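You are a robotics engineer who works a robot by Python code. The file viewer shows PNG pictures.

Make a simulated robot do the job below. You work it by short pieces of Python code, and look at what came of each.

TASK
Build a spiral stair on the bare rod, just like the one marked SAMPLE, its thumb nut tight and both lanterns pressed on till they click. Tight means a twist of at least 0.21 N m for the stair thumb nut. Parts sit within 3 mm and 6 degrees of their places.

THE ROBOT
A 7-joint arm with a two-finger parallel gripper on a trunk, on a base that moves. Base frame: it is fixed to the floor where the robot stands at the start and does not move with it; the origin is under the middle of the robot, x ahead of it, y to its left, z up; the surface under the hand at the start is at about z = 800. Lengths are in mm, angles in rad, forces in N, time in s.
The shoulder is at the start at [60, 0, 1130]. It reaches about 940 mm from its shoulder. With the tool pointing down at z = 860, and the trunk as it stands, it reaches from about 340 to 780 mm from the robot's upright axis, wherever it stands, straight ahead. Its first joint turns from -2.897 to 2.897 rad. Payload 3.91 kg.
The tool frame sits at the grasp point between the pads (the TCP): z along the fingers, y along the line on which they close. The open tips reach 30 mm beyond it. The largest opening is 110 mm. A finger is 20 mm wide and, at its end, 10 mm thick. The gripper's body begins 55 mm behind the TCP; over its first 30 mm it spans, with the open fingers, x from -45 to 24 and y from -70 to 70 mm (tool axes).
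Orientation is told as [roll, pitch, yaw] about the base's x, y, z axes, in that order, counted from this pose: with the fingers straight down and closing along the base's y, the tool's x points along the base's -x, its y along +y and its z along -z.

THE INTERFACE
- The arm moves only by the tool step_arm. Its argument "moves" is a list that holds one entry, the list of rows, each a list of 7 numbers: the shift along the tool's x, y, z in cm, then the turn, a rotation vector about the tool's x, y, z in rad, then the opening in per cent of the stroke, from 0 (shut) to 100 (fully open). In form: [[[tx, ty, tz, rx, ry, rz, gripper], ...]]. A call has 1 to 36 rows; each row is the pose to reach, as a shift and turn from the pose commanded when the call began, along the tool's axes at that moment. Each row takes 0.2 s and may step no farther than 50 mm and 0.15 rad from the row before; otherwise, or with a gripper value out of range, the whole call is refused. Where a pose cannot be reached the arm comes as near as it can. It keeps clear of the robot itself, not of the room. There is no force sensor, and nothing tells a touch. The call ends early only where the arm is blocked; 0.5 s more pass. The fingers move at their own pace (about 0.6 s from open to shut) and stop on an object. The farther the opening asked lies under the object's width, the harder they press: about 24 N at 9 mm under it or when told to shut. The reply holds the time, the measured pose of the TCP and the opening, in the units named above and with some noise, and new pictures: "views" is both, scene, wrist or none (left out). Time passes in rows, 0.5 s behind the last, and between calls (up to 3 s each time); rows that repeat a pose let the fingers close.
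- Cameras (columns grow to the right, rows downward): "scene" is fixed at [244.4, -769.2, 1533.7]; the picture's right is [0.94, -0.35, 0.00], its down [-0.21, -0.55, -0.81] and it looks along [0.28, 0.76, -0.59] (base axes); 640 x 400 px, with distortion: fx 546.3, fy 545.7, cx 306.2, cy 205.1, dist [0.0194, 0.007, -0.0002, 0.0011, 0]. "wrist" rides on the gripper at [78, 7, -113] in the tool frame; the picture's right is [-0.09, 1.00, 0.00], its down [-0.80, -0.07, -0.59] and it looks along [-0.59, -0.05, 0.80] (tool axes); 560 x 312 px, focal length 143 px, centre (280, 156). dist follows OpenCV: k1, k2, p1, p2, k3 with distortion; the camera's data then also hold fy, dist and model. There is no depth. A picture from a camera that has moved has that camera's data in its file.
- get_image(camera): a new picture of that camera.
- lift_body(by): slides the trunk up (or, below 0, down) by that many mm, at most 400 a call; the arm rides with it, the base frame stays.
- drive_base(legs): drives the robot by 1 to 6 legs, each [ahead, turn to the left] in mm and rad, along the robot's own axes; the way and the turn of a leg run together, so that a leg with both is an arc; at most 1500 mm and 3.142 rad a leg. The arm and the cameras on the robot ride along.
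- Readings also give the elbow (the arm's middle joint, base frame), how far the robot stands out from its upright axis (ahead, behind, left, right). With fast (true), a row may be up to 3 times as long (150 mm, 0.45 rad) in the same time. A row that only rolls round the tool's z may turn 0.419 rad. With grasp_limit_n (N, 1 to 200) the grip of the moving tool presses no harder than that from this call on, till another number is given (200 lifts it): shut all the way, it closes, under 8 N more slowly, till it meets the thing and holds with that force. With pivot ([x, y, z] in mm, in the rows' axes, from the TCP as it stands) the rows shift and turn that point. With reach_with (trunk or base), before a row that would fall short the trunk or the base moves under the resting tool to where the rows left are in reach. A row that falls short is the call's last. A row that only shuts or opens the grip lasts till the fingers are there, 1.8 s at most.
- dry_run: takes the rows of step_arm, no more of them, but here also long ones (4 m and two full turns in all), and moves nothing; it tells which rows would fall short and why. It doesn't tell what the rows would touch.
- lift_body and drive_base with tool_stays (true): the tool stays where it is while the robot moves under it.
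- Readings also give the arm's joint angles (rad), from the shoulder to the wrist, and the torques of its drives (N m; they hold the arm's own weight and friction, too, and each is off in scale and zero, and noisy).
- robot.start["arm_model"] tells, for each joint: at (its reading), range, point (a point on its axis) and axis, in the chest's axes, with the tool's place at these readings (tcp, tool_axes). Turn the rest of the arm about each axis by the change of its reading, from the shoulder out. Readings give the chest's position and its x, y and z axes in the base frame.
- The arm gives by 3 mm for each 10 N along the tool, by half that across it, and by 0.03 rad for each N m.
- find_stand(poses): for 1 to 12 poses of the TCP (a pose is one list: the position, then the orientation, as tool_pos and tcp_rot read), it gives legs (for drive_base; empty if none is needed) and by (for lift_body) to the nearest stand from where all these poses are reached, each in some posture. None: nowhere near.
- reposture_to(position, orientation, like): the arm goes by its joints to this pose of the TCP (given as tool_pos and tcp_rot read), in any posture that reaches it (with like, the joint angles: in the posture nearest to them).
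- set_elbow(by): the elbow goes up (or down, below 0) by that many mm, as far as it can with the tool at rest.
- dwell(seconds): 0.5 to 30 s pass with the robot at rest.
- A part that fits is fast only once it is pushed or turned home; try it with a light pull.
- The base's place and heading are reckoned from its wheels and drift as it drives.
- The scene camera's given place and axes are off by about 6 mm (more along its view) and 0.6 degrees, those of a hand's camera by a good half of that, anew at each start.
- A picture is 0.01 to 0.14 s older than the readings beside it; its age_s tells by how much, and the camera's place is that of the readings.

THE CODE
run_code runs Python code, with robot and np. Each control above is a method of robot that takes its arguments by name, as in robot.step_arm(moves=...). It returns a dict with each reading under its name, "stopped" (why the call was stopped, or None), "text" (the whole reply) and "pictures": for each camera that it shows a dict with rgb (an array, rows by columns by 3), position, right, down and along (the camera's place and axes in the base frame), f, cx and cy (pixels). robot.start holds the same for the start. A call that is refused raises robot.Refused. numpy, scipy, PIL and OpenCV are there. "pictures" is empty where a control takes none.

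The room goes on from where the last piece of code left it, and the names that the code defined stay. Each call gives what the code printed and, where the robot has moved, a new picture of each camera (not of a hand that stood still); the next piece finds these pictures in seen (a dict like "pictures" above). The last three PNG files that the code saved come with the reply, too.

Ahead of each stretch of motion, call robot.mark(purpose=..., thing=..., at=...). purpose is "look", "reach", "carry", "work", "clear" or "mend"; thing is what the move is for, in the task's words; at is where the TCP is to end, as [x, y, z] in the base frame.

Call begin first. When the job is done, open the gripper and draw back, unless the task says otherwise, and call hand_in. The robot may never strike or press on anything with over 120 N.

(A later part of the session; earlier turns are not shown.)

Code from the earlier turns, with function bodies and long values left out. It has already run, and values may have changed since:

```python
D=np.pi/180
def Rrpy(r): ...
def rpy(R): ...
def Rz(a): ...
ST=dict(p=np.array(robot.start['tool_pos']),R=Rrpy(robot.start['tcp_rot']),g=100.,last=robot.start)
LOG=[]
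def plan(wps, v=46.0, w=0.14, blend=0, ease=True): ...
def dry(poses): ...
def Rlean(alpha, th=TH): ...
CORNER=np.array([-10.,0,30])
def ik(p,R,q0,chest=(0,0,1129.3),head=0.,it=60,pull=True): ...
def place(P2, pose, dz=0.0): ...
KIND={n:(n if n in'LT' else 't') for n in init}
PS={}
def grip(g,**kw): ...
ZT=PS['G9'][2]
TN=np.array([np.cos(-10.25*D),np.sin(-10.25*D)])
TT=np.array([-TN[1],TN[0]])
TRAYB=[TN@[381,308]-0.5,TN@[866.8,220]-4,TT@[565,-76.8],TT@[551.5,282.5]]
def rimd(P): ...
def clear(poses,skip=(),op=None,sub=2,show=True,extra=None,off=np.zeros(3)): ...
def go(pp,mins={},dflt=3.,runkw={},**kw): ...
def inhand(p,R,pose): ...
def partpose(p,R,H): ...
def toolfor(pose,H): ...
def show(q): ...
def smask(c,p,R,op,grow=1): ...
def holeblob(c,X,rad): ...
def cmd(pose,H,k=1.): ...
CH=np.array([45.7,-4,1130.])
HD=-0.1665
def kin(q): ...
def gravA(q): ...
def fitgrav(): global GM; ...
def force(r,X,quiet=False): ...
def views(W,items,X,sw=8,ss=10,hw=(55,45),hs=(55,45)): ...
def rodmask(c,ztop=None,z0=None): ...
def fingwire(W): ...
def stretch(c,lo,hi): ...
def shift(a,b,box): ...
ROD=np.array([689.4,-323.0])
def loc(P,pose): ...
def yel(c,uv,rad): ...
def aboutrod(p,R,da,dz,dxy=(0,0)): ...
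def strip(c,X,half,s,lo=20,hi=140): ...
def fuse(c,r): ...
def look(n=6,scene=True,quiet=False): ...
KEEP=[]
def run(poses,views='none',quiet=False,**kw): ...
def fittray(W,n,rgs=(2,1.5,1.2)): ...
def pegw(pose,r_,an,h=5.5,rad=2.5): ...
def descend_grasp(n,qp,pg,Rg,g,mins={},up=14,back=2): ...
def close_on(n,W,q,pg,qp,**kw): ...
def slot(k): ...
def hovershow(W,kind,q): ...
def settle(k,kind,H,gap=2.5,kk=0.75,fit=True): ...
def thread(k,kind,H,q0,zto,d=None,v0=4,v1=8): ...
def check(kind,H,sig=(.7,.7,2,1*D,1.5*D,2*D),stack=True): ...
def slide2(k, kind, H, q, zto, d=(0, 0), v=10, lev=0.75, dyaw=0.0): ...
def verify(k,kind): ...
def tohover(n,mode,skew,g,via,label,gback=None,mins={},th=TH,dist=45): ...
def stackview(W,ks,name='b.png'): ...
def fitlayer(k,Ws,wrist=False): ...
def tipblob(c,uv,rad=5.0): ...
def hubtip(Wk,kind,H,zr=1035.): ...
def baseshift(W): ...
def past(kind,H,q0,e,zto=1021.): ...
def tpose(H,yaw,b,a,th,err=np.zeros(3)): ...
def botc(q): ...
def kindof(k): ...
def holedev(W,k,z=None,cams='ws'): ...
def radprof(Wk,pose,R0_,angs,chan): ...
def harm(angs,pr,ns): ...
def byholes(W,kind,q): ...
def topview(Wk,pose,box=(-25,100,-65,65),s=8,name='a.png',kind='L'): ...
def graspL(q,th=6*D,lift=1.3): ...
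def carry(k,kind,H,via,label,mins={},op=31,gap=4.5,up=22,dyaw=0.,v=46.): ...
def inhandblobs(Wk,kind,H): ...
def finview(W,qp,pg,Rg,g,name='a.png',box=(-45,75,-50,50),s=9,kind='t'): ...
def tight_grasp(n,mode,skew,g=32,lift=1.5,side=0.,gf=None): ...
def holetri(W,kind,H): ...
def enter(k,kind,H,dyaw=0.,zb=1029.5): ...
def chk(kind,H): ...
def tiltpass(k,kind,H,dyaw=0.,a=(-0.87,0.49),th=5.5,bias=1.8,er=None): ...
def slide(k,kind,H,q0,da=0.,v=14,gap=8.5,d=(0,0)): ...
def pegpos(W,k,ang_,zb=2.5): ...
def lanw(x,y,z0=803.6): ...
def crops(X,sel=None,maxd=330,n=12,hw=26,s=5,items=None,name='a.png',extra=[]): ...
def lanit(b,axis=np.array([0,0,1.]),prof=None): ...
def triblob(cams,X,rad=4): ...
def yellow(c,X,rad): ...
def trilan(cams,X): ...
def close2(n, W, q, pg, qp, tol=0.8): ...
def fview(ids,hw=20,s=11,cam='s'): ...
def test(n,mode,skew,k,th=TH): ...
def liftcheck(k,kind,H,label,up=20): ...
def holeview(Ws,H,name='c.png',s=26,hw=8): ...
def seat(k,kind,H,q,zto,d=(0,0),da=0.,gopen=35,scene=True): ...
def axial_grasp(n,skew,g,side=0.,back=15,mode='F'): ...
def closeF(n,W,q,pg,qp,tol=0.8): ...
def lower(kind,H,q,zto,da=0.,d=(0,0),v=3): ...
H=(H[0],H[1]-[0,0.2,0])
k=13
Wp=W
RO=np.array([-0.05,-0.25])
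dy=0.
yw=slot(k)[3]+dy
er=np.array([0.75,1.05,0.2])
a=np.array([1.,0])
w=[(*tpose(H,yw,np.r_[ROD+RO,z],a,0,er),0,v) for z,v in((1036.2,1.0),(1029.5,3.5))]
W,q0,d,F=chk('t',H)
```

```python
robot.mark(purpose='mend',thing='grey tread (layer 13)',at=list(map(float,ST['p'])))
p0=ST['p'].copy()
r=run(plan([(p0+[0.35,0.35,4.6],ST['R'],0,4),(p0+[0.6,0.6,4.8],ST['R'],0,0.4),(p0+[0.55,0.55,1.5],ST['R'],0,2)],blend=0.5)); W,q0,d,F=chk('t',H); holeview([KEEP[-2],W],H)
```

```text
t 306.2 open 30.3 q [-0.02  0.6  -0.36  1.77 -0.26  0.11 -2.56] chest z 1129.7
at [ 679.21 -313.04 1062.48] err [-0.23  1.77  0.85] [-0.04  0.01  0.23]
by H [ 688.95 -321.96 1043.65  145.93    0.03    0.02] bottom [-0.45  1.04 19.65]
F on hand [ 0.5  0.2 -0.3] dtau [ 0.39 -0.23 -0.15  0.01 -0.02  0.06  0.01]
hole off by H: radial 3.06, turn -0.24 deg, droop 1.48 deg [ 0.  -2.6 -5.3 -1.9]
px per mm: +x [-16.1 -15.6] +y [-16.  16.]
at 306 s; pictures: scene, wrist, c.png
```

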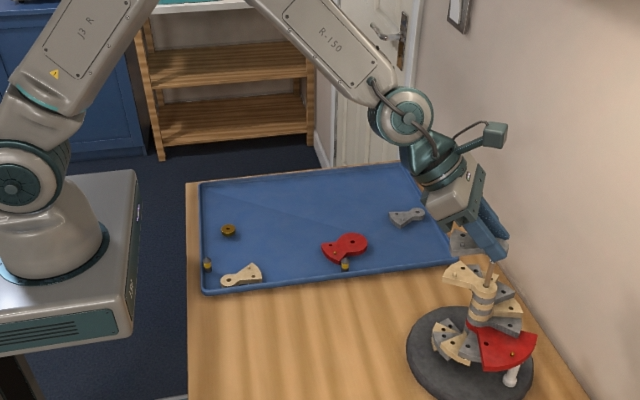

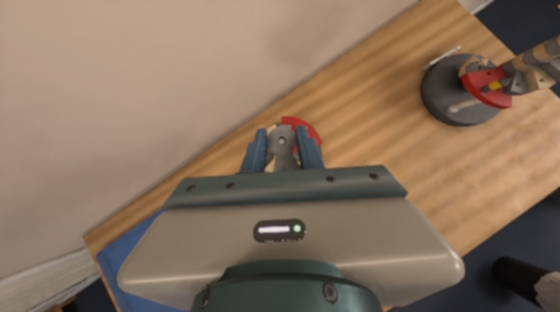

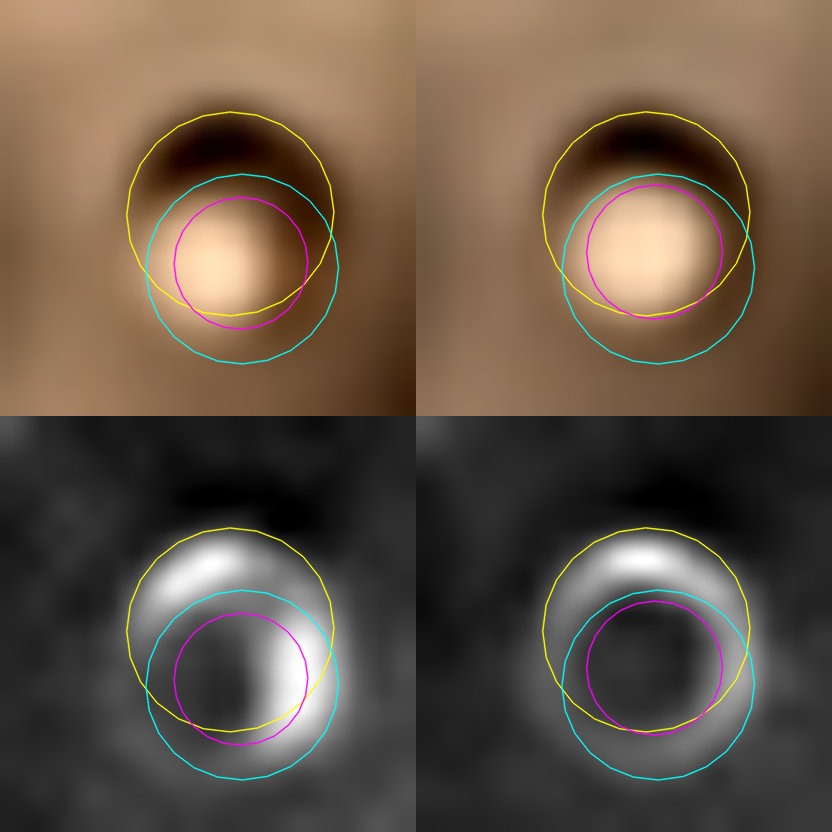

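```python
robot.mark(purpose='carry',thing='grey tread (layer 13)',at=list(map(float,toolfor(slot(k),H)[0])))
RO=np.array([0.,0.])
W,q0,d,F=tiltpass(k,'t',H,dy,a=(0.87,-0.49),er=np.array([-0.1,0.45,0.6]))
views(W,[('t',q0)],place(np.array([[20.,0]]),q0)[0]); holedev(W,13,q0[2],'s')
```

```text
clear {'rod': 9.2}
t 309.0 open 30.3 q [-0.03  0.64 -0.38  1.78 -0.26  0.05 -2.53] chest z 1129.7
at [ 679.55 -314.3  1038.43] err [-0.25  0.21  0.8 ] [-0.06 -0.14  0.32]
by H [ 689.35 -323.21 1019.63  146.02   -0.03    0.15] bottom [-0.02 -0.22 -4.37]
F on hand [-0.5  0.1  0.2] dtau [-0.47  0.4  -0.37 -0.23  0.1  -0.03  0.06]
hole off by H: radial 2.71, turn -0.98 deg, droop 1.91 deg [ 0.  -1.6 -3.2 -1.1]
hole 13 dev,r (wrist; scene) [ 2.19 45.97]
at 309 s; pictures: scene, wrist, a.png, b.png
```

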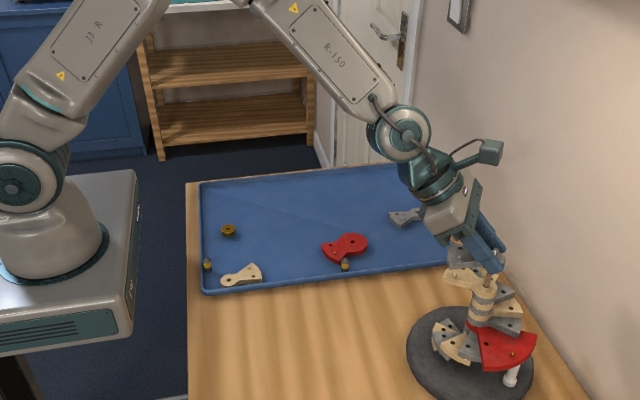

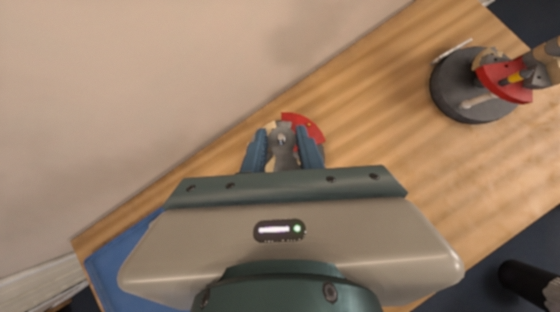

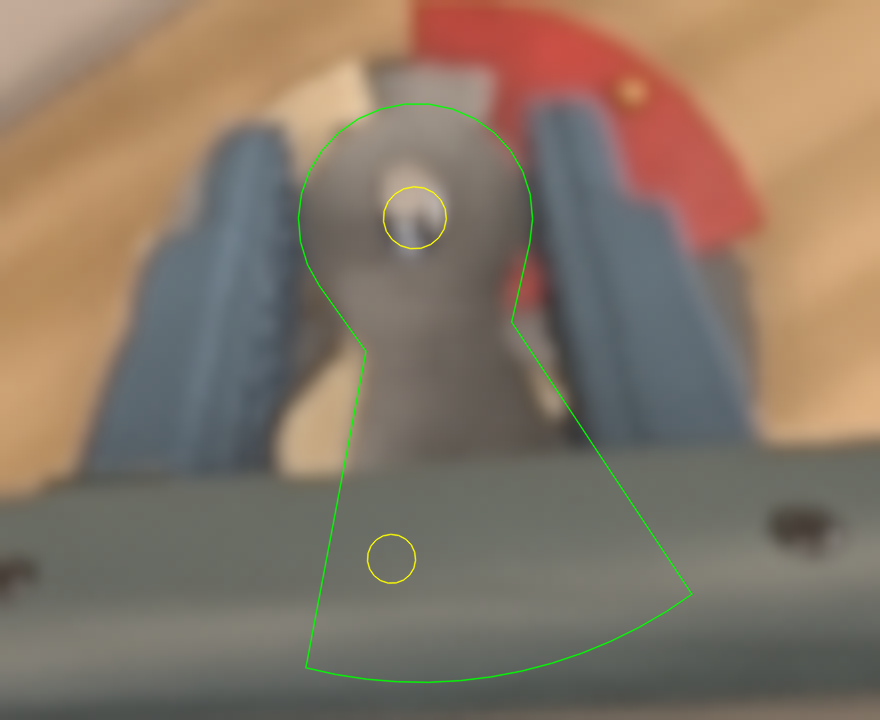

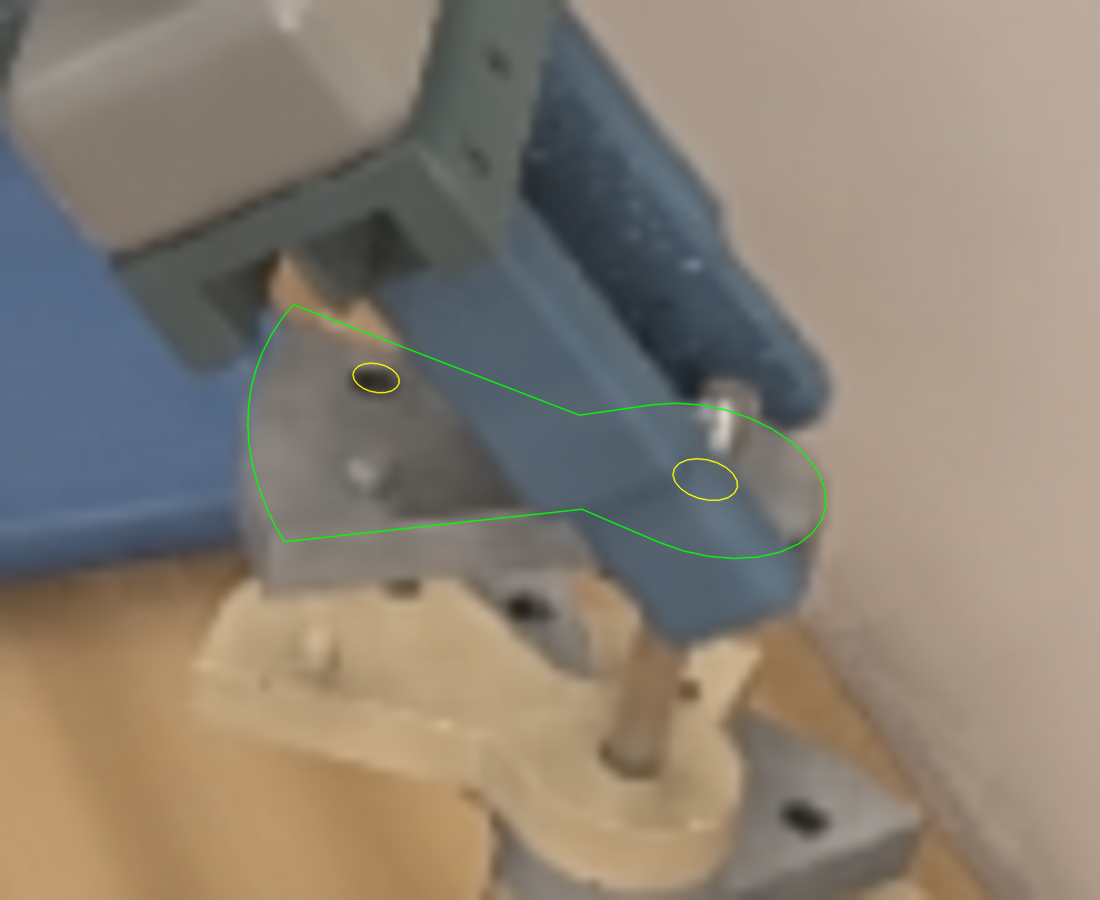

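```python
p,R=aboutrod(ST['p'],ST['R'],-0.8*D,slot(k)[2]+8.5-q0[2],(0,0)); p2=p+[0,0,-5.5]
r=go(plan([(p,R,0,14),(p2,R,0,3)],blend=1.0),dict(t12=0.3),op=30.3,off=ST['err']); W=look(); q0=partpose(W['p'],W['R'],H); print(show(q0),slot(k)[2]); force(r,q0[:3]); holedev(W,13,q0[2],'s')
views(W,[('t',q0)],place(np.array([[20.,0]]),q0)[0],hw=(62,45),hs=(45,35),ss=13)
```

```text
clear {'t12': 4.8, 'rod': 11.1, 't11': 16.8}
t 310.5 open 30.3 q [-0.07  0.73 -0.42  1.79 -0.25 -0.02 -2.48] chest z 1129.8
at [ 679.82 -313.71  997.81] err [-0.1   0.66  1.51] [-0.08 -0.14  0.12]
[ 689.46 -322.79  979.02  145.02   -0.01    0.16] 975.3
F on hand [ 0.6 -0.2  3.4] dtau [ 0.37  1.98  0.85  1.25 -0.04  0.62  0.03]
hole 13 dev,r (wrist; scene) [ 0.16 46.34]
at 311 s; pictures: scene, wrist, a.png, b.png
```

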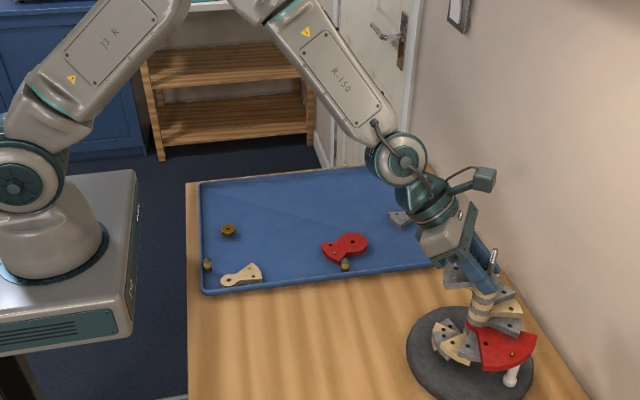

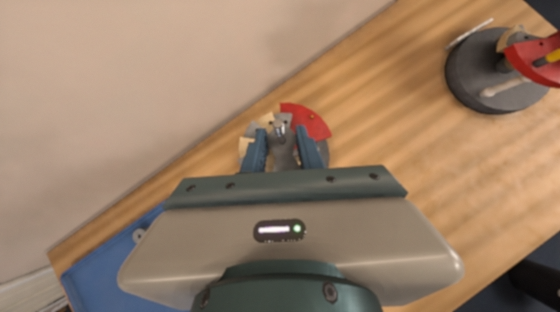

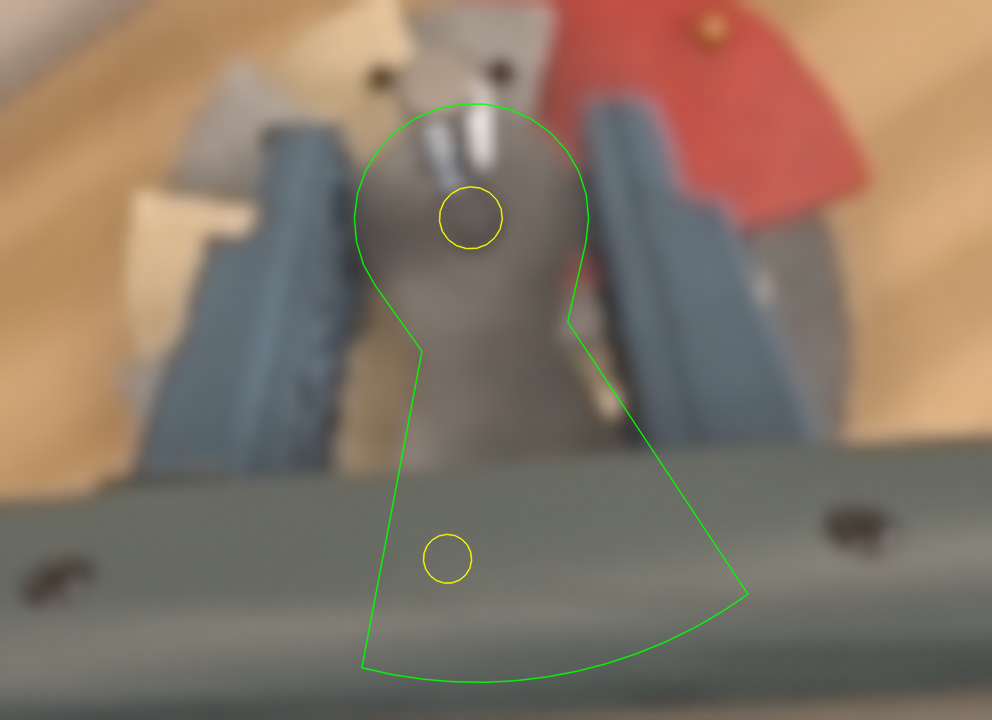

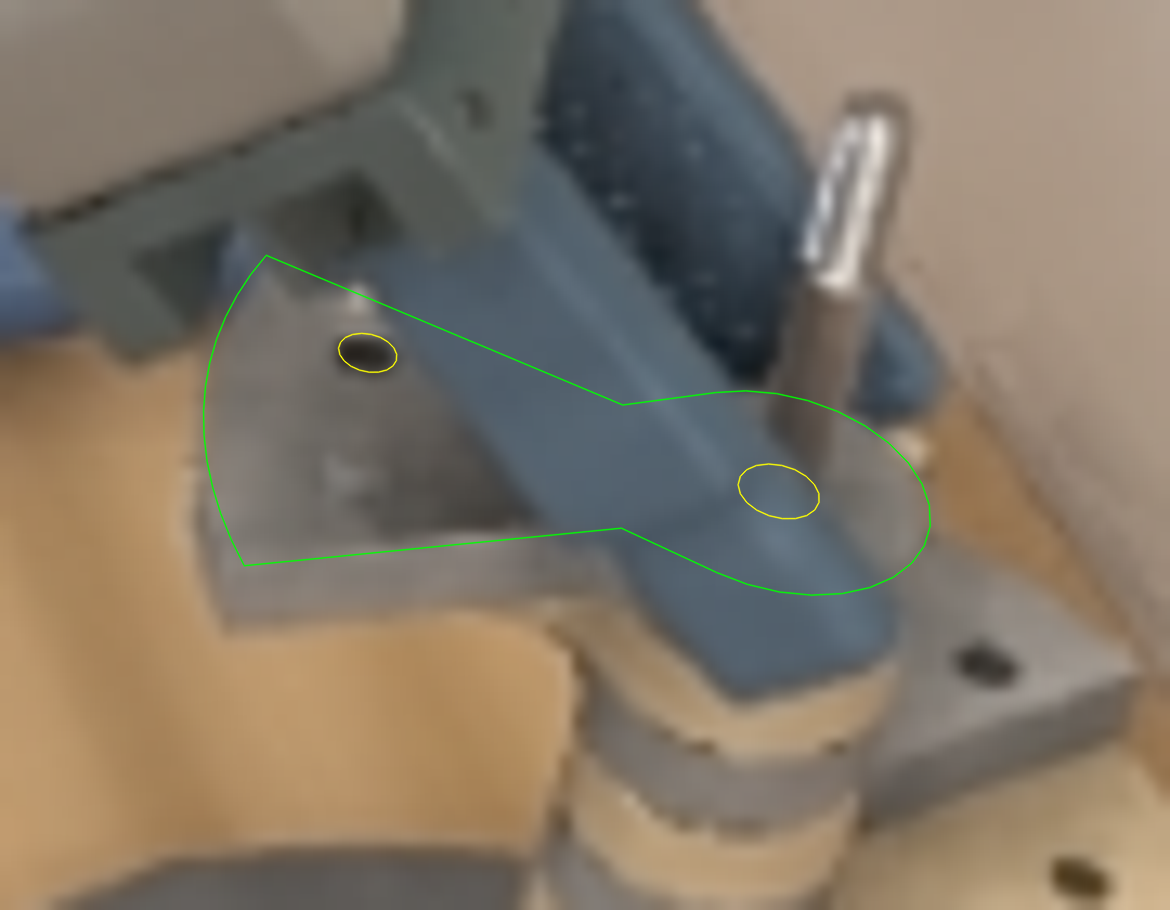

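```python
robot.mark(purpose='clear',thing='grey tread (layer 13)',at=list(map(float,ST['p']-45*ST['R'][:,2])))
r=grip(35); W=look(8); PS['t13']=slot(13); KIND['t13']='t'; holedev(W,13,slot(13)[2]+0.3,'s')
views(W,[('t',slot(13))],place(np.array([[20.,0]]),slot(13))[0],hw=(62,45),hs=(45,35),ss=13)
print(TN,TT,TRAYB,PS['B14'])
```

```text
t 311.2 open 38.3 q [-0.07  0.73 -0.42  1.79 -0.25 -0.03 -2.48] chest z 1129.6
at [ 679.49 -314.2   996.26] err [-0.42  0.17 -0.05] [-0.01 -0.12  0.09]
hole 13 dev,r (wrist; scene) [ 0.69 46.19]
[ 0.9840407  -0.17794355] [0.17794355 0.9840407 ] [np.float64(319.61289379729357), np.float64(809.8188967155596), np.float64(24.963777613485448), np.float64(376.1273624139009)] [367.13615892 -25.02612204 815.58808133   0.10447526]
at 311 s; pictures: scene, wrist, a.png, b.png
```

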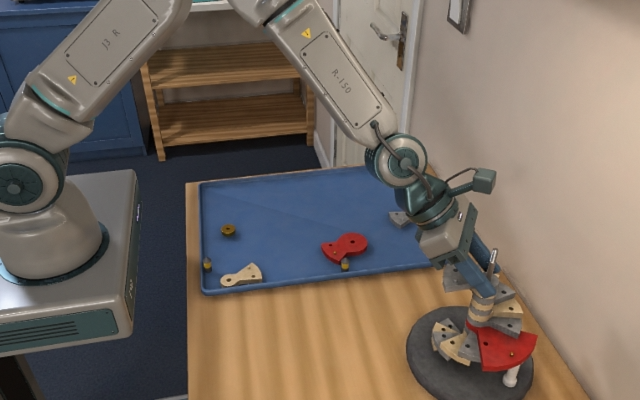

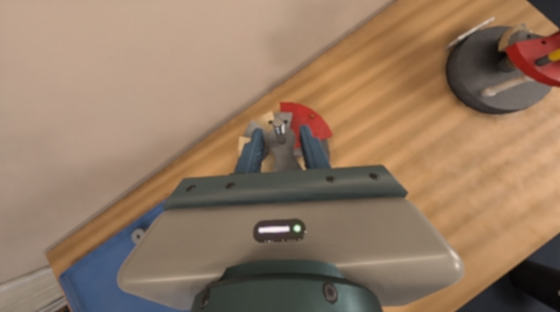

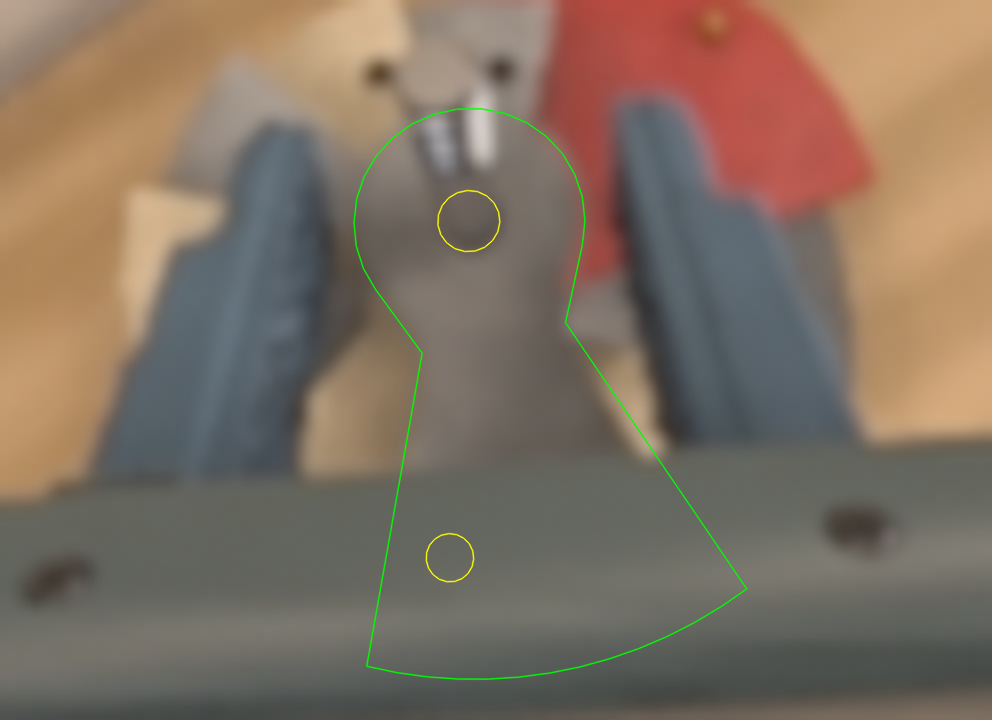

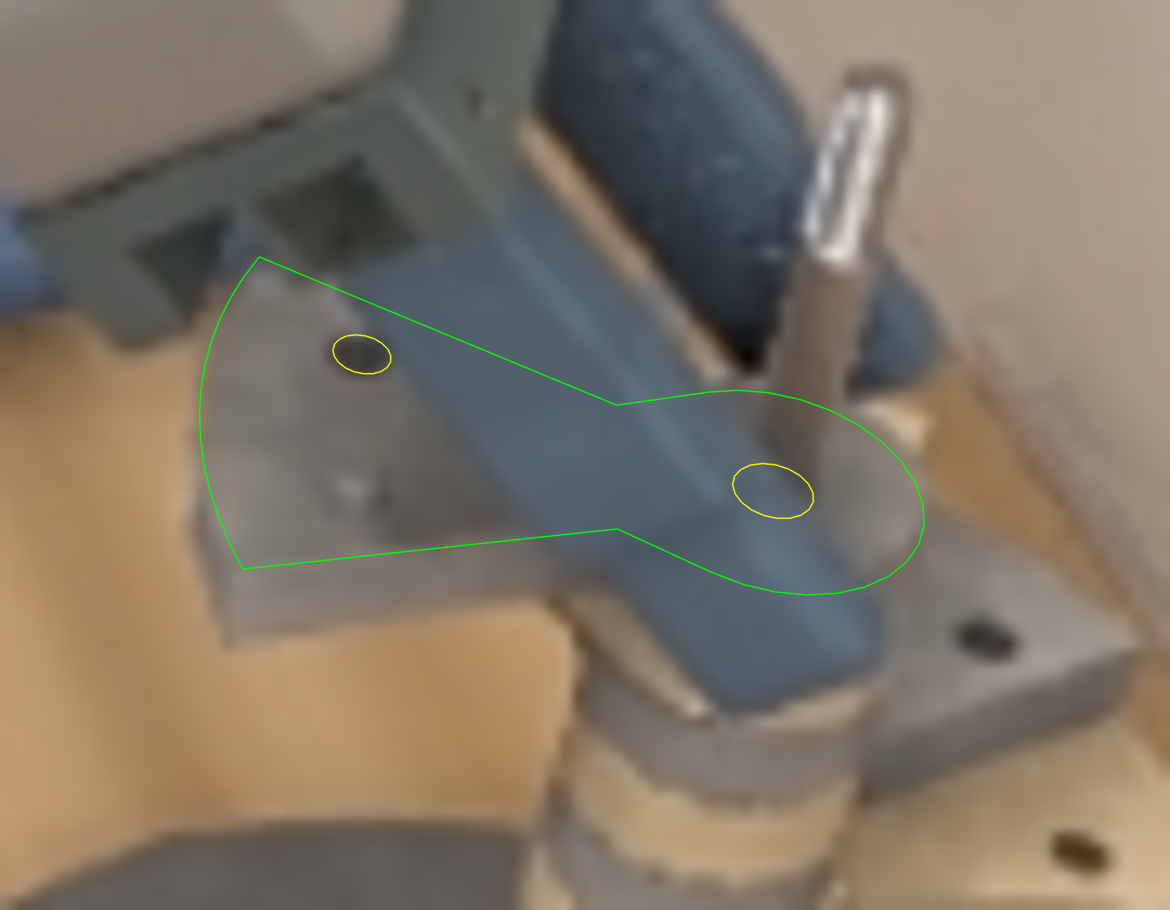

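```python
for i,(p,R,r) in enumerate(LOG):
    if 60<r['opening']<100 or r['opening']<5 or (i and 60<LOG[i-1][2]['opening']<100):
        print(i,r['t'],np.round(r['tool_pos'],0),r['opening'],'corner z',round((np.array(r['tool_pos'])+Rrpy(r['tcp_rot'])@CORNER)[2],1),'lean',round(np.arccos(-R[2,2])/D))
for i,k_ in enumerate(KEEP):
    if 60<k_['op']<100: print('K',i,k_['p'].round(0),k_['op'])
```

```text
33 65.4 [640.  95. 875.] 87.9 corner z 845.9 lean 42
34 66.7 [637.  89. 835.] 87.8 corner z 806.0 lean 42
35 67.8 [638.  88. 835.] 75.7 corner z 805.9 lean 42
36 71.3 [ 668. -307. 1070.] 75.7 corner z 1041.0 lean 42
37 72.4 [ 666. -309. 1060.] 75.7 corner z 1030.6 lean 42
38 73.7 [ 665. -310. 1047.] 75.7 corner z 1017.7 lean 42
39 74.5 [ 666. -309. 1044.] 75.7 corner z 1014.6 lean 42
40 75.2 [ 666. -309. 1044.] 75.7 corner z 1014.5 lean 42
41 75.8 [ 666. -309. 1044.] 75.7 corner z 1014.6 lean 42
42 76.8 [ 666. -309. 1044.] 75.7 corner z 1014.6 lean 42
43 78.1 [ 666. -307. 1043.] 75.7 corner z 1013.6 lean 42
44 79.4 [ 668. -308. 1043.] 75.7 corner z 1013.6 lean 42
45 80.2 [ 665. -310. 1043.] 75.7 corner z 1014.1 lean 42
46 81.2 [ 665. -308. 1042.] 75.7 corner z 1012.9 lean 42
47 82.4 [ 666. -309. 1025.] 75.7 corner z 995.8 lean 42
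48 85.2 [ 666. -309.  884.] 75.7 corner z 855.2 lean 41
49 86.7 [ 666. -308.  874.] 75.7 corner z 845.1 lean 41
50 87.4 [ 666. -308.  874.] 88.0 corner z 844.9 lean 41
51 90.9 [531. 115. 873.] 88.0 corner z 844.2 lean 42
52 92.2 [527. 106. 834.] 86.7 corner z 805.4 lean 42
53 93.4 [528. 106. 835.] 76.0 corner z 806.0 lean 42
54 97.2 [ 663. -325. 1070.] 76.0 corner z 1041.5 lean 42
55 99.5 [ 663. -323. 1053.] 76.0 corner z 1023.8 lean 42
56 101.0 [ 664. -323. 1042.] 76.0 corner z 1013.3 lean 42
57 101.9 [ 663. -323. 1042.] 76.0 corner z 1013.2 lean 42
58 102.8 [ 662. -322. 1044.] 76.0 corner z 1014.6 lean 42
59 104.4 [ 660. -321. 1040.] 76.0 corner z 1012.4 lean 47
60 105.7 [ 664. -324. 1038.] 76.0 corner z 1009.1 lean 42
61 108.5 [ 662. -323.  895.] 76.0 corner z 865.7 lean 41
62 109.8 [ 663. -323.  887.] 76.0 corner z 857.9 lean 41
63 110.6 [ 664. -323.  886.] 88.0 corner z 857.4 lean 41
64 114.8 [608. 190. 874.] 90.0 corner z 845.6 lean 42
65 116.3 [607. 182. 834.] 86.6 corner z 805.4 lean 42
66 117.3 [607. 182. 834.] 76.7 corner z 805.3 lean 42
67 121.6 [ 663. -330. 1072.] 0.2 corner z 1043.1 lean 42
80 145.4 [471.  50. 859.] 0.0 corner z 829.7 lean 42
81 149.6 [494.  -9. 880.] 92.9 corner z 848.8 lean 6
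82 150.9 [492. -11. 836.] 91.9 corner z 805.2 lean 6
83 152.0 [493. -12. 836.] 80.4 corner z 805.2 lean 6
84 153.0 [493. -11. 858.] 80.4 corner z 826.9 lean 6
85 156.7 [ 704. -374. 1071.] 80.3 corner z 1040.5 lean 6
86 158.0 [ 704. -377. 1064.] 80.3 corner z 1032.7 lean 6
87 160.5 [ 703. -376. 1042.] 80.2 corner z 1010.8 lean 6
88 162.4 [ 701. -376.  985.] 80.2 corner z 954.2 lean 4
89 163.9 [ 702. -376.  922.] 80.1 corner z 890.9 lean 4
90 164.9 [ 702. -376.  917.] 80.1 corner z 886.6 lean 4
91 165.5 [ 702. -376.  913.] 90.3 corner z 882.7 lean 4
92 170.4 [477. 267. 873.] 41.2 corner z 844.4 lean 42
102 191.3 [408. 197. 874.] 90.5 corner z 845.2 lean 42
103 192.6 [412. 188. 835.] 86.6 corner z 805.6 lean 42
104 193.7 [411. 188. 834.] 76.0 corner z 804.6 lean 42
105 198.2 [ 712. -312. 1069.] 0.0 corner z 1040.2 lean 42
K 9 [641.  95. 875.] 87.9
K 10 [638.  88. 835.] 87.8
K 11 [640.  88. 835.] 75.7
K 12 [ 669. -307. 1070.] 75.7
K 13 [ 667. -309. 1060.] 75.7
K 14 [ 667. -309. 1047.] 75.7
K 15 [ 667. -309. 1043.] 75.7
K 16 [ 667. -309. 1043.] 75.7
K 17 [ 667. -309. 1043.] 75.7
K 18 [ 667. -308. 1043.] 75.7
K 19 [ 667. -308. 1043.] 75.7
K 20 [ 668. -309. 1043.] 75.7
K 21 [ 667. -309. 1043.] 75.7
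K 22 [ 666. -307. 1041.] 75.7
K 23 [ 667. -309. 1025.] 75.7
K 24 [ 667. -309.  884.] 75.7
K 25 [ 667. -309.  874.] 75.7
K 26 [ 667. -308.  874.] 88.0
K 27 [532. 115. 874.] 88.0
K 28 [528. 106. 835.] 86.7
K 29 [530. 106. 835.] 76.0
K 30 [ 664. -324. 1071.] 76.0
K 31 [ 664. -322. 1053.] 76.0
K 32 [ 665. -322. 1043.] 76.0
K 33 [ 665. -322. 1043.] 76.0
K 34 [ 663. -322. 1043.] 76.0
K 35 [ 661. -321. 1040.] 76.0
K 36 [ 664. -322. 1039.] 76.0
K 37 [ 665. -323.  896.] 76.0
K 38 [ 665. -323.  888.] 76.0
K 39 [ 665. -322.  887.] 88.0
K 40 [609. 189. 876.] 90.0
K 41 [608. 181. 835.] 86.6
K 42 [608. 182. 834.] 76.7
K 59 [495.  -9. 880.] 92.9
K 60 [493. -11. 836.] 91.9
K 61 [495. -10. 836.] 80.4
K 62 [495. -10. 858.] 80.4
K 63 [ 705. -374. 1071.] 80.3
K 64 [ 704. -376. 1064.] 80.3
K 65 [ 703. -375. 1042.] 80.2
K 66 [ 703. -375.  983.] 80.2
K 67 [ 703. -375.  920.] 80.1
K 68 [ 703. -375.  916.] 80.1
K 69 [ 703. -375.  913.] 90.3
K 80 [409. 196. 874.] 90.5
K 81 [413. 189. 835.] 86.6
K 82 [413. 189. 834.] 76.0
at 311 s; pictures: none, as the robot has not moved
```

```python
PS['B14']=np.r_[367.0,-24.7,ZT,6.1*D]
def graspV(q,cdir,mid,flip=1,lift=1.5,lat=0.):
    # upright hand; closing line at cdir (deg) to the part's axis, TCP 'mid' mm along it from the hub
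    a=q[3]+cdir*D; u=np.array([np.cos(a),np.sin(a)]); nrm=np.array([-u[1],u[0]])
    return np.r_[np.array(q[:2])+mid*u+lat*nrm,q[2]-12+lift+30],Rlean(a/D+90*flip,0)
gfB=lambda q:graspV(q,-16.4,22.7,1)
pg,Rg=gfB(PS['B14']); print(pg,rpy(Rg))
pb=ST['p']-45*ST['R'][:,2]
via=[(np.array([520,-170,985.]),Rlean(108,20*D),70),(np.r_[pg[:2]+[8,-8],905.],Rg,80)]
pp=plan([(pb,ST['R'],35,25)]+via+[(pg+[0,0,36],Rg,80,30)],blend=2); print(len(pp)); clear(pp,off=ST['err']); print(dry(pp)); print(dry(pp+[(pg,Rg,80)]))
q=np.array(ST['last']['joint angles']); Hh=inhand(pg,Rg,PS['B14']); ps,Rs=toolfor(slot(14),Hh); ph,_=toolfor(np.r_[ROD,1075,slot(14)[3]],Hh)
rest=[(pg,Rg,0)]+[(pg+(ph-pg)*t+[0,0,150*t*(1-t)],Rz(-190.4*D*t)@Rg,0) for t in np.linspace(0.1,1,10)]+[(ps,Rs,0)]
for i,(p,R,g) in enumerate(pp+rest):
    q,e1,e2=ik(p,R,q,CH,HD,pull=False)
    if i%3==0 or i>=len(pp): print(i,p.round(0),q.round(2),round(e1,1))
print(dry(pp[::2]+rest))
```

```text
[389.33419036 -28.75881028 835.08808133] [0.         0.         1.39102741]
14
clear {'t13': 3.2, 't12': 7.2, 'rod': 15.1, 't11': 18.5}
every row is in reach
every row is in reach
0 [ 677. -311. 1001.] [-0.07  0.72 -0.43  1.8  -0.25 -0.02 -2.48] 0.0
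3 [ 623. -263. 1018.] [-0.26  0.59 -0.55  1.97 -0.17  0.09 -2.4 ] 0.0
6 [ 534. -182.  988.] [-0.47  0.53 -0.64  2.15 -0.01  0.32 -2.16] 0.0
9 [448. -92. 938.] [-0.45  0.48 -0.48  2.38  0.27  0.29 -1.99] 0.0
12 [391. -31. 879.] [-0.16  0.56 -0.05  2.54  0.58  0.05 -2.02] 0.0
14 [389. -29. 835.] [-0.03  0.72  0.09  2.51  0.59 -0.11 -2.05] 0.0
15 [417. -57. 875.] [-0.17  0.6  -0.15  2.45  0.73  0.13 -1.91] 0.0
16 [445. -86. 911.] [-0.38  0.56 -0.48  2.36  0.76  0.36 -1.66] 0.0
17 [ 473. -115.  944.] [-0.5   0.57 -0.7   2.26  0.73  0.55 -1.34] 0.0
18 [ 501. -143.  975.] [-0.55  0.61 -0.85  2.13  0.73  0.71 -1.03] 0.0
19 [ 529. -172. 1002.] [-0.55  0.68 -0.97  2.    0.74  0.87 -0.73] 0.0
20 [ 557. -200. 1027.] [-0.53  0.75 -1.05  1.85  0.78  1.01 -0.42] 0.0
21 [ 585. -229. 1048.] [-0.47  0.84 -1.12  1.7   0.82  1.15 -0.11] 0.0
22 [ 612. -258. 1067.] [-0.4   0.92 -1.17  1.52  0.87  1.28  0.22] 0.0
23 [ 640. -286. 1082.] [-0.31  1.   -1.2   1.33  0.92  1.4   0.57] 0.0
24 [ 668. -315. 1094.] [-0.19  1.08 -1.23  1.11  0.98  1.52  0.95] 0.0
25 [ 668. -315. 1007.] [-0.21  1.17 -1.17  1.21  1.05  1.37  0.9 ] 0.0
every row is in reach
at 311 s; pictures: scene, wrist
```

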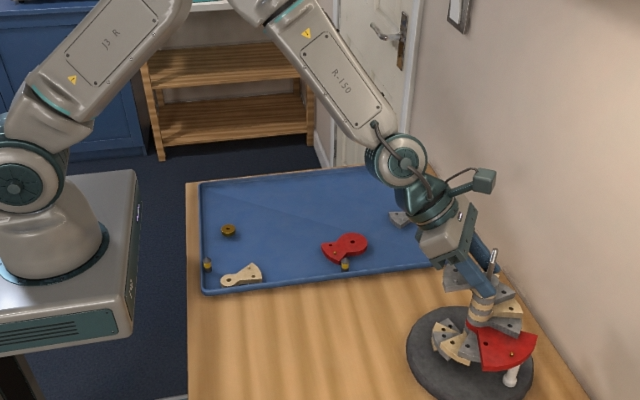

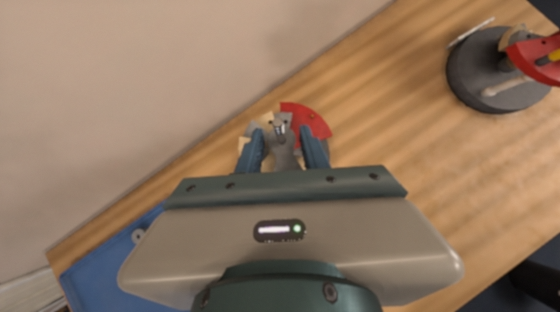

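```python
via=[(np.array([530,-170,975.]),Rlean(108,20*D),70),(np.r_[pg[:2]+[28,-18],890.],Rlean(83,3*D),81)]
pp=plan([(pb,ST['R'],35,25)]+via+[(pg+[2,0,27],Rg,81,25)],blend=2)
robot.mark(purpose='reach',thing='wooden tread (layer 14)',at=list(map(float,pg)))
r=go(pp,{'t13':0.8,'t12':0.8},off=ST['err']); W=look(); n='B14'; qp=fittray(W,n); qh=byholes(W,'t',qp)
stackview(W,[11,12,13]); fitlayer(13,[W]); holedev(W,13,slot(13)[2]+0.2,'s')
pg,Rg=gfB(qp); finview(W,qp,pg,Rg,81,box=(-45,90,-55,50),s=8)
```

```text
clear {'t13': 3.2, 't12': 7.1, 'rod': 15.1, 'B14': 17.1, 't11': 18.3, 'rim': 18.7}
t 314.6 open 88.5 q [-0.12  0.62  0.    2.53  0.5  -0.01 -1.94] chest z 1130.1
at [392.46 -27.17 862.37] err [1.13 1.59 0.28] [-0.15 -0.22  0.24]
B14 [368.28 -23.54 815.59   5.83] moved [ 1.28  1.16  0.   -0.27] 0.12 78
by holes [368.24 -23.8  815.59] 6.0 r 45.89
scene: layer 13 dz 1.84 dyaw 2.41 0.3 75
layer 13 hub off [1.35 1.64] dyaw 2.6 peg r 45.22 peg dev 0.13 0.32 76
hole 13 dev,r (wrist; scene) [ 0.61 46.06]
at 315 s; pictures: scene, wrist, b.png, a.png
```

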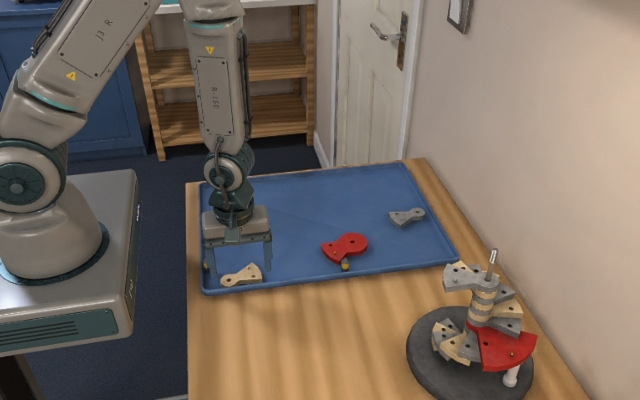

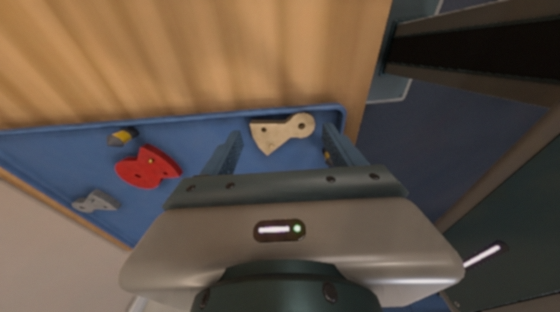

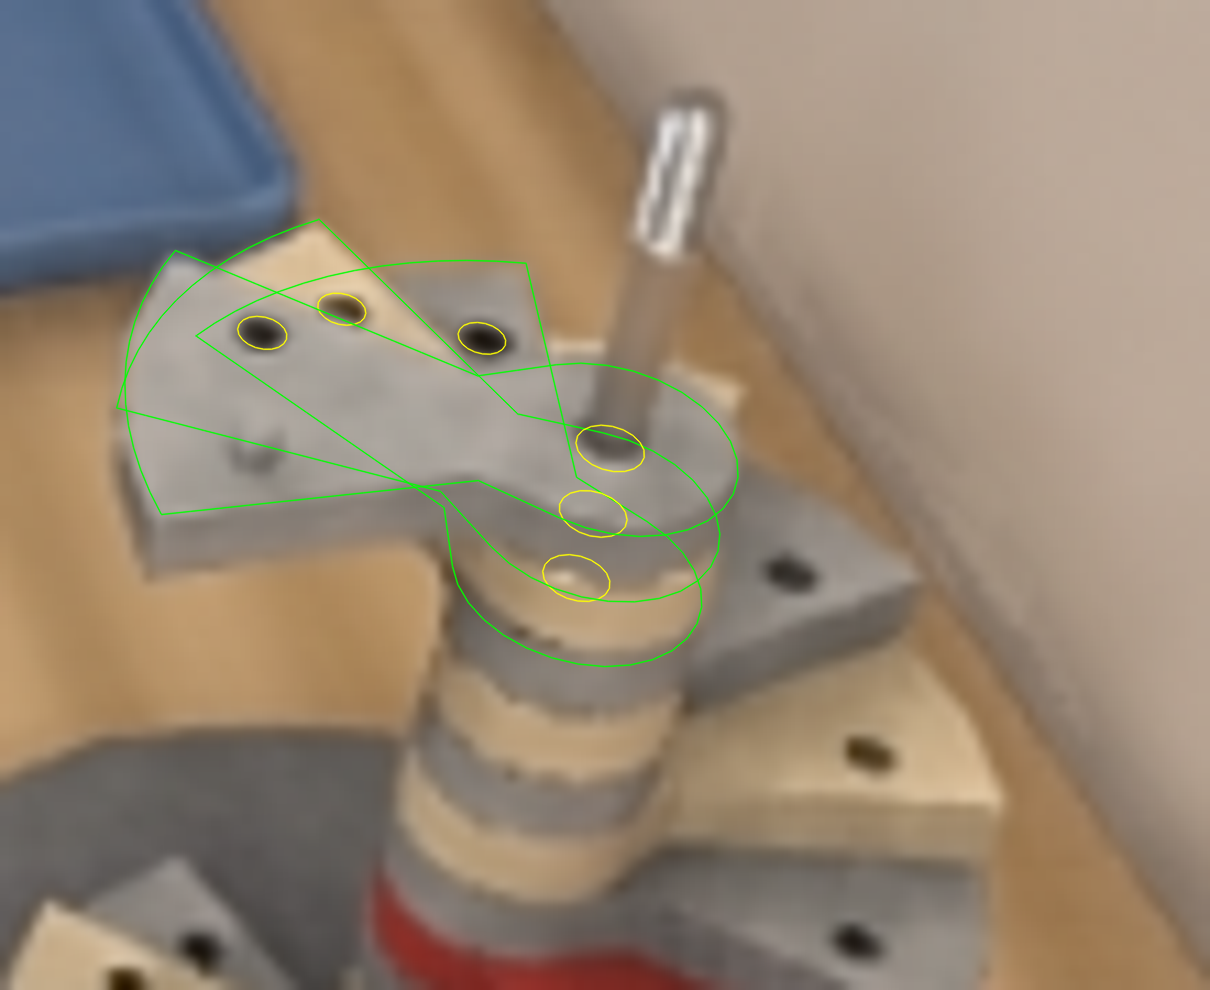

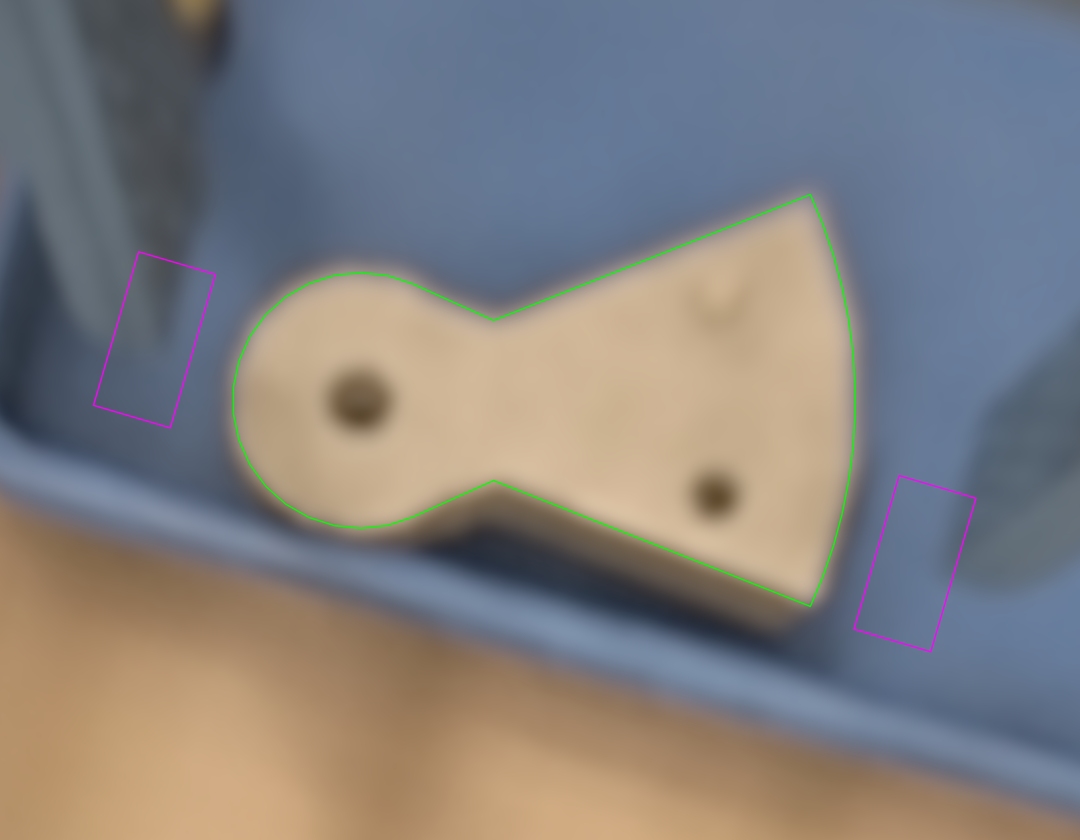

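```python
qp=(qp+qh)/2; gfB=lambda q:graspV(q,-16.4,22.7,1,lift=1.8)
pg,Rg=gfB(qp); W,q=descend_grasp(n,qp,pg,Rg,81,back=0,up=13); force(ST['last'],pg)
finview(W,q,W['p'],W['R'],W['op']/1.1,box=(-45,90,-55,50),s=8)
```

```text
clear {'floor': 1.6, 'B14': 5.3, 'rim': 6.8}
t 315.6 open 88.5 q [-0.05  0.72  0.06  2.51  0.48 -0.09 -1.93] chest z 1130.1
at [390.03 -28.46 834.86] err [ 0.58  0.93 -0.25] [-0.06  0.06  0.23]
off target [-0.55 -0.66 -0.53]
B14 [368.15 -23.95 815.59   5.72] moved [-0.11 -0.28  0.   -0.19] 0.15 74
F on hand [0.  0.3 1.1] dtau [ 0.4   0.32  0.07  0.03 -0.06 -0.03  0.06]
at 316 s; pictures: scene, wrist, a.png
```

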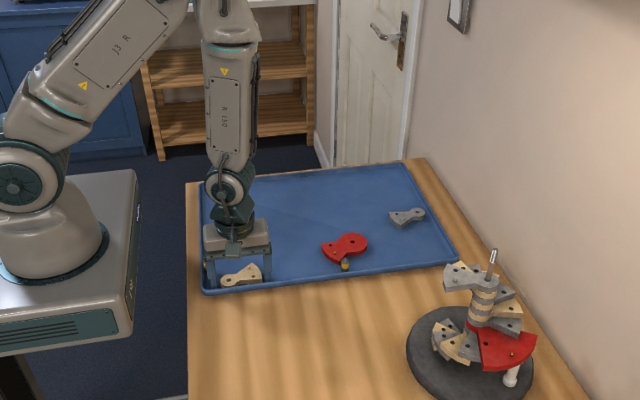

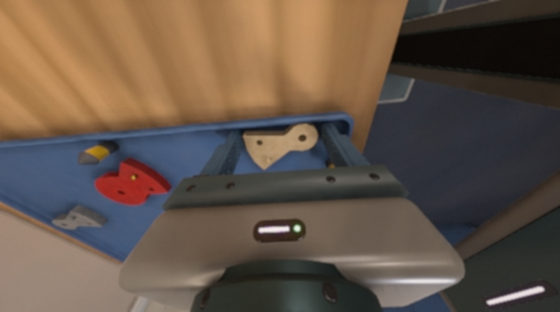

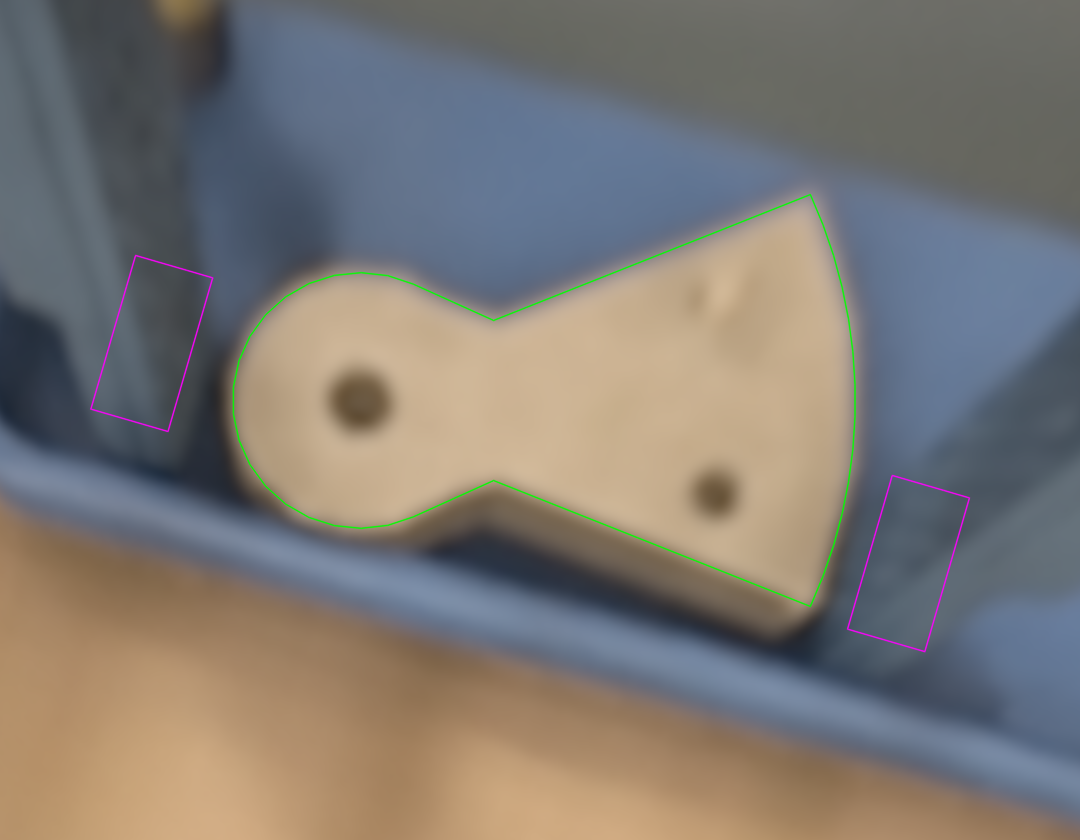

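```python
W,q,H=close2(n,W,q,pg,qp); b0=inhandblobs(W,'t',H); print(b0); op=W['op']; k=14
del PS['B14']
robot.mark(purpose='carry',thing='wooden tread (layer 14)',at=list(map(float,toolfor(slot(k),H)[0])))
p0=ST['p'].copy()
r=go(plan([(p0+[1,3,3],ST['R'],0,4),(p0+[14,13,17],ST['R'],0,10)],blend=1),{'floor':0.5},op=op); W=look(); b1=inhandblobs(W,'t',H); print(W['op'],b1); holetri(W,'t',H)
W2=look(); print(inhandblobs(W2,'t',H))
views(W,[('t',partpose(W['p'],W['R'],H))],W['p']-[0,0,20],hw=(62,40),hs=(45,35),ss=12)
```

```text
centre by [0.44 0.38 0.53]
t 316.6 open 76.4 q [-0.05  0.72  0.07  2.51  0.48 -0.1  -1.93] chest z 1130.0
at [390.11 -27.95 834.79] err [ 0.65  1.43 -0.32] [-0.13 -0.06  0.24]
by holes [367.43 -23.21 815.59] 5.95 r 45.9
[367.52 -23.1  815.59   5.83]
H [-0.61 23.07 19.26] corner z 804.78
[ 0.06 -0.06  0.1  -0.03]
clear {'floor': 1.8, 'rim': 5.6, 'lan1': 19.5}
t 318.0 open 76.4 q [-0.16  0.66  0.    2.49  0.51  0.   -1.9 ] chest z 1130.0
at [403.9  -16.37 853.01] err [0.44 0.02 0.9 ] [-0.13 -0.06  0.25]
76.4 [ 0.09  0.    0.09 -0.07]
hole off by H: radial 0.11, turn 0.74 deg, droop 1.48 deg [ 0.1 -0.1  0.3 -0.2]
at [403.9  -16.37 853.01] err [0.44 0.02 0.9 ] [-0.13 -0.06  0.25]
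[ 0.09  0.    0.1  -0.06]
at 318 s; pictures: scene, wrist, a.png, b.png
```

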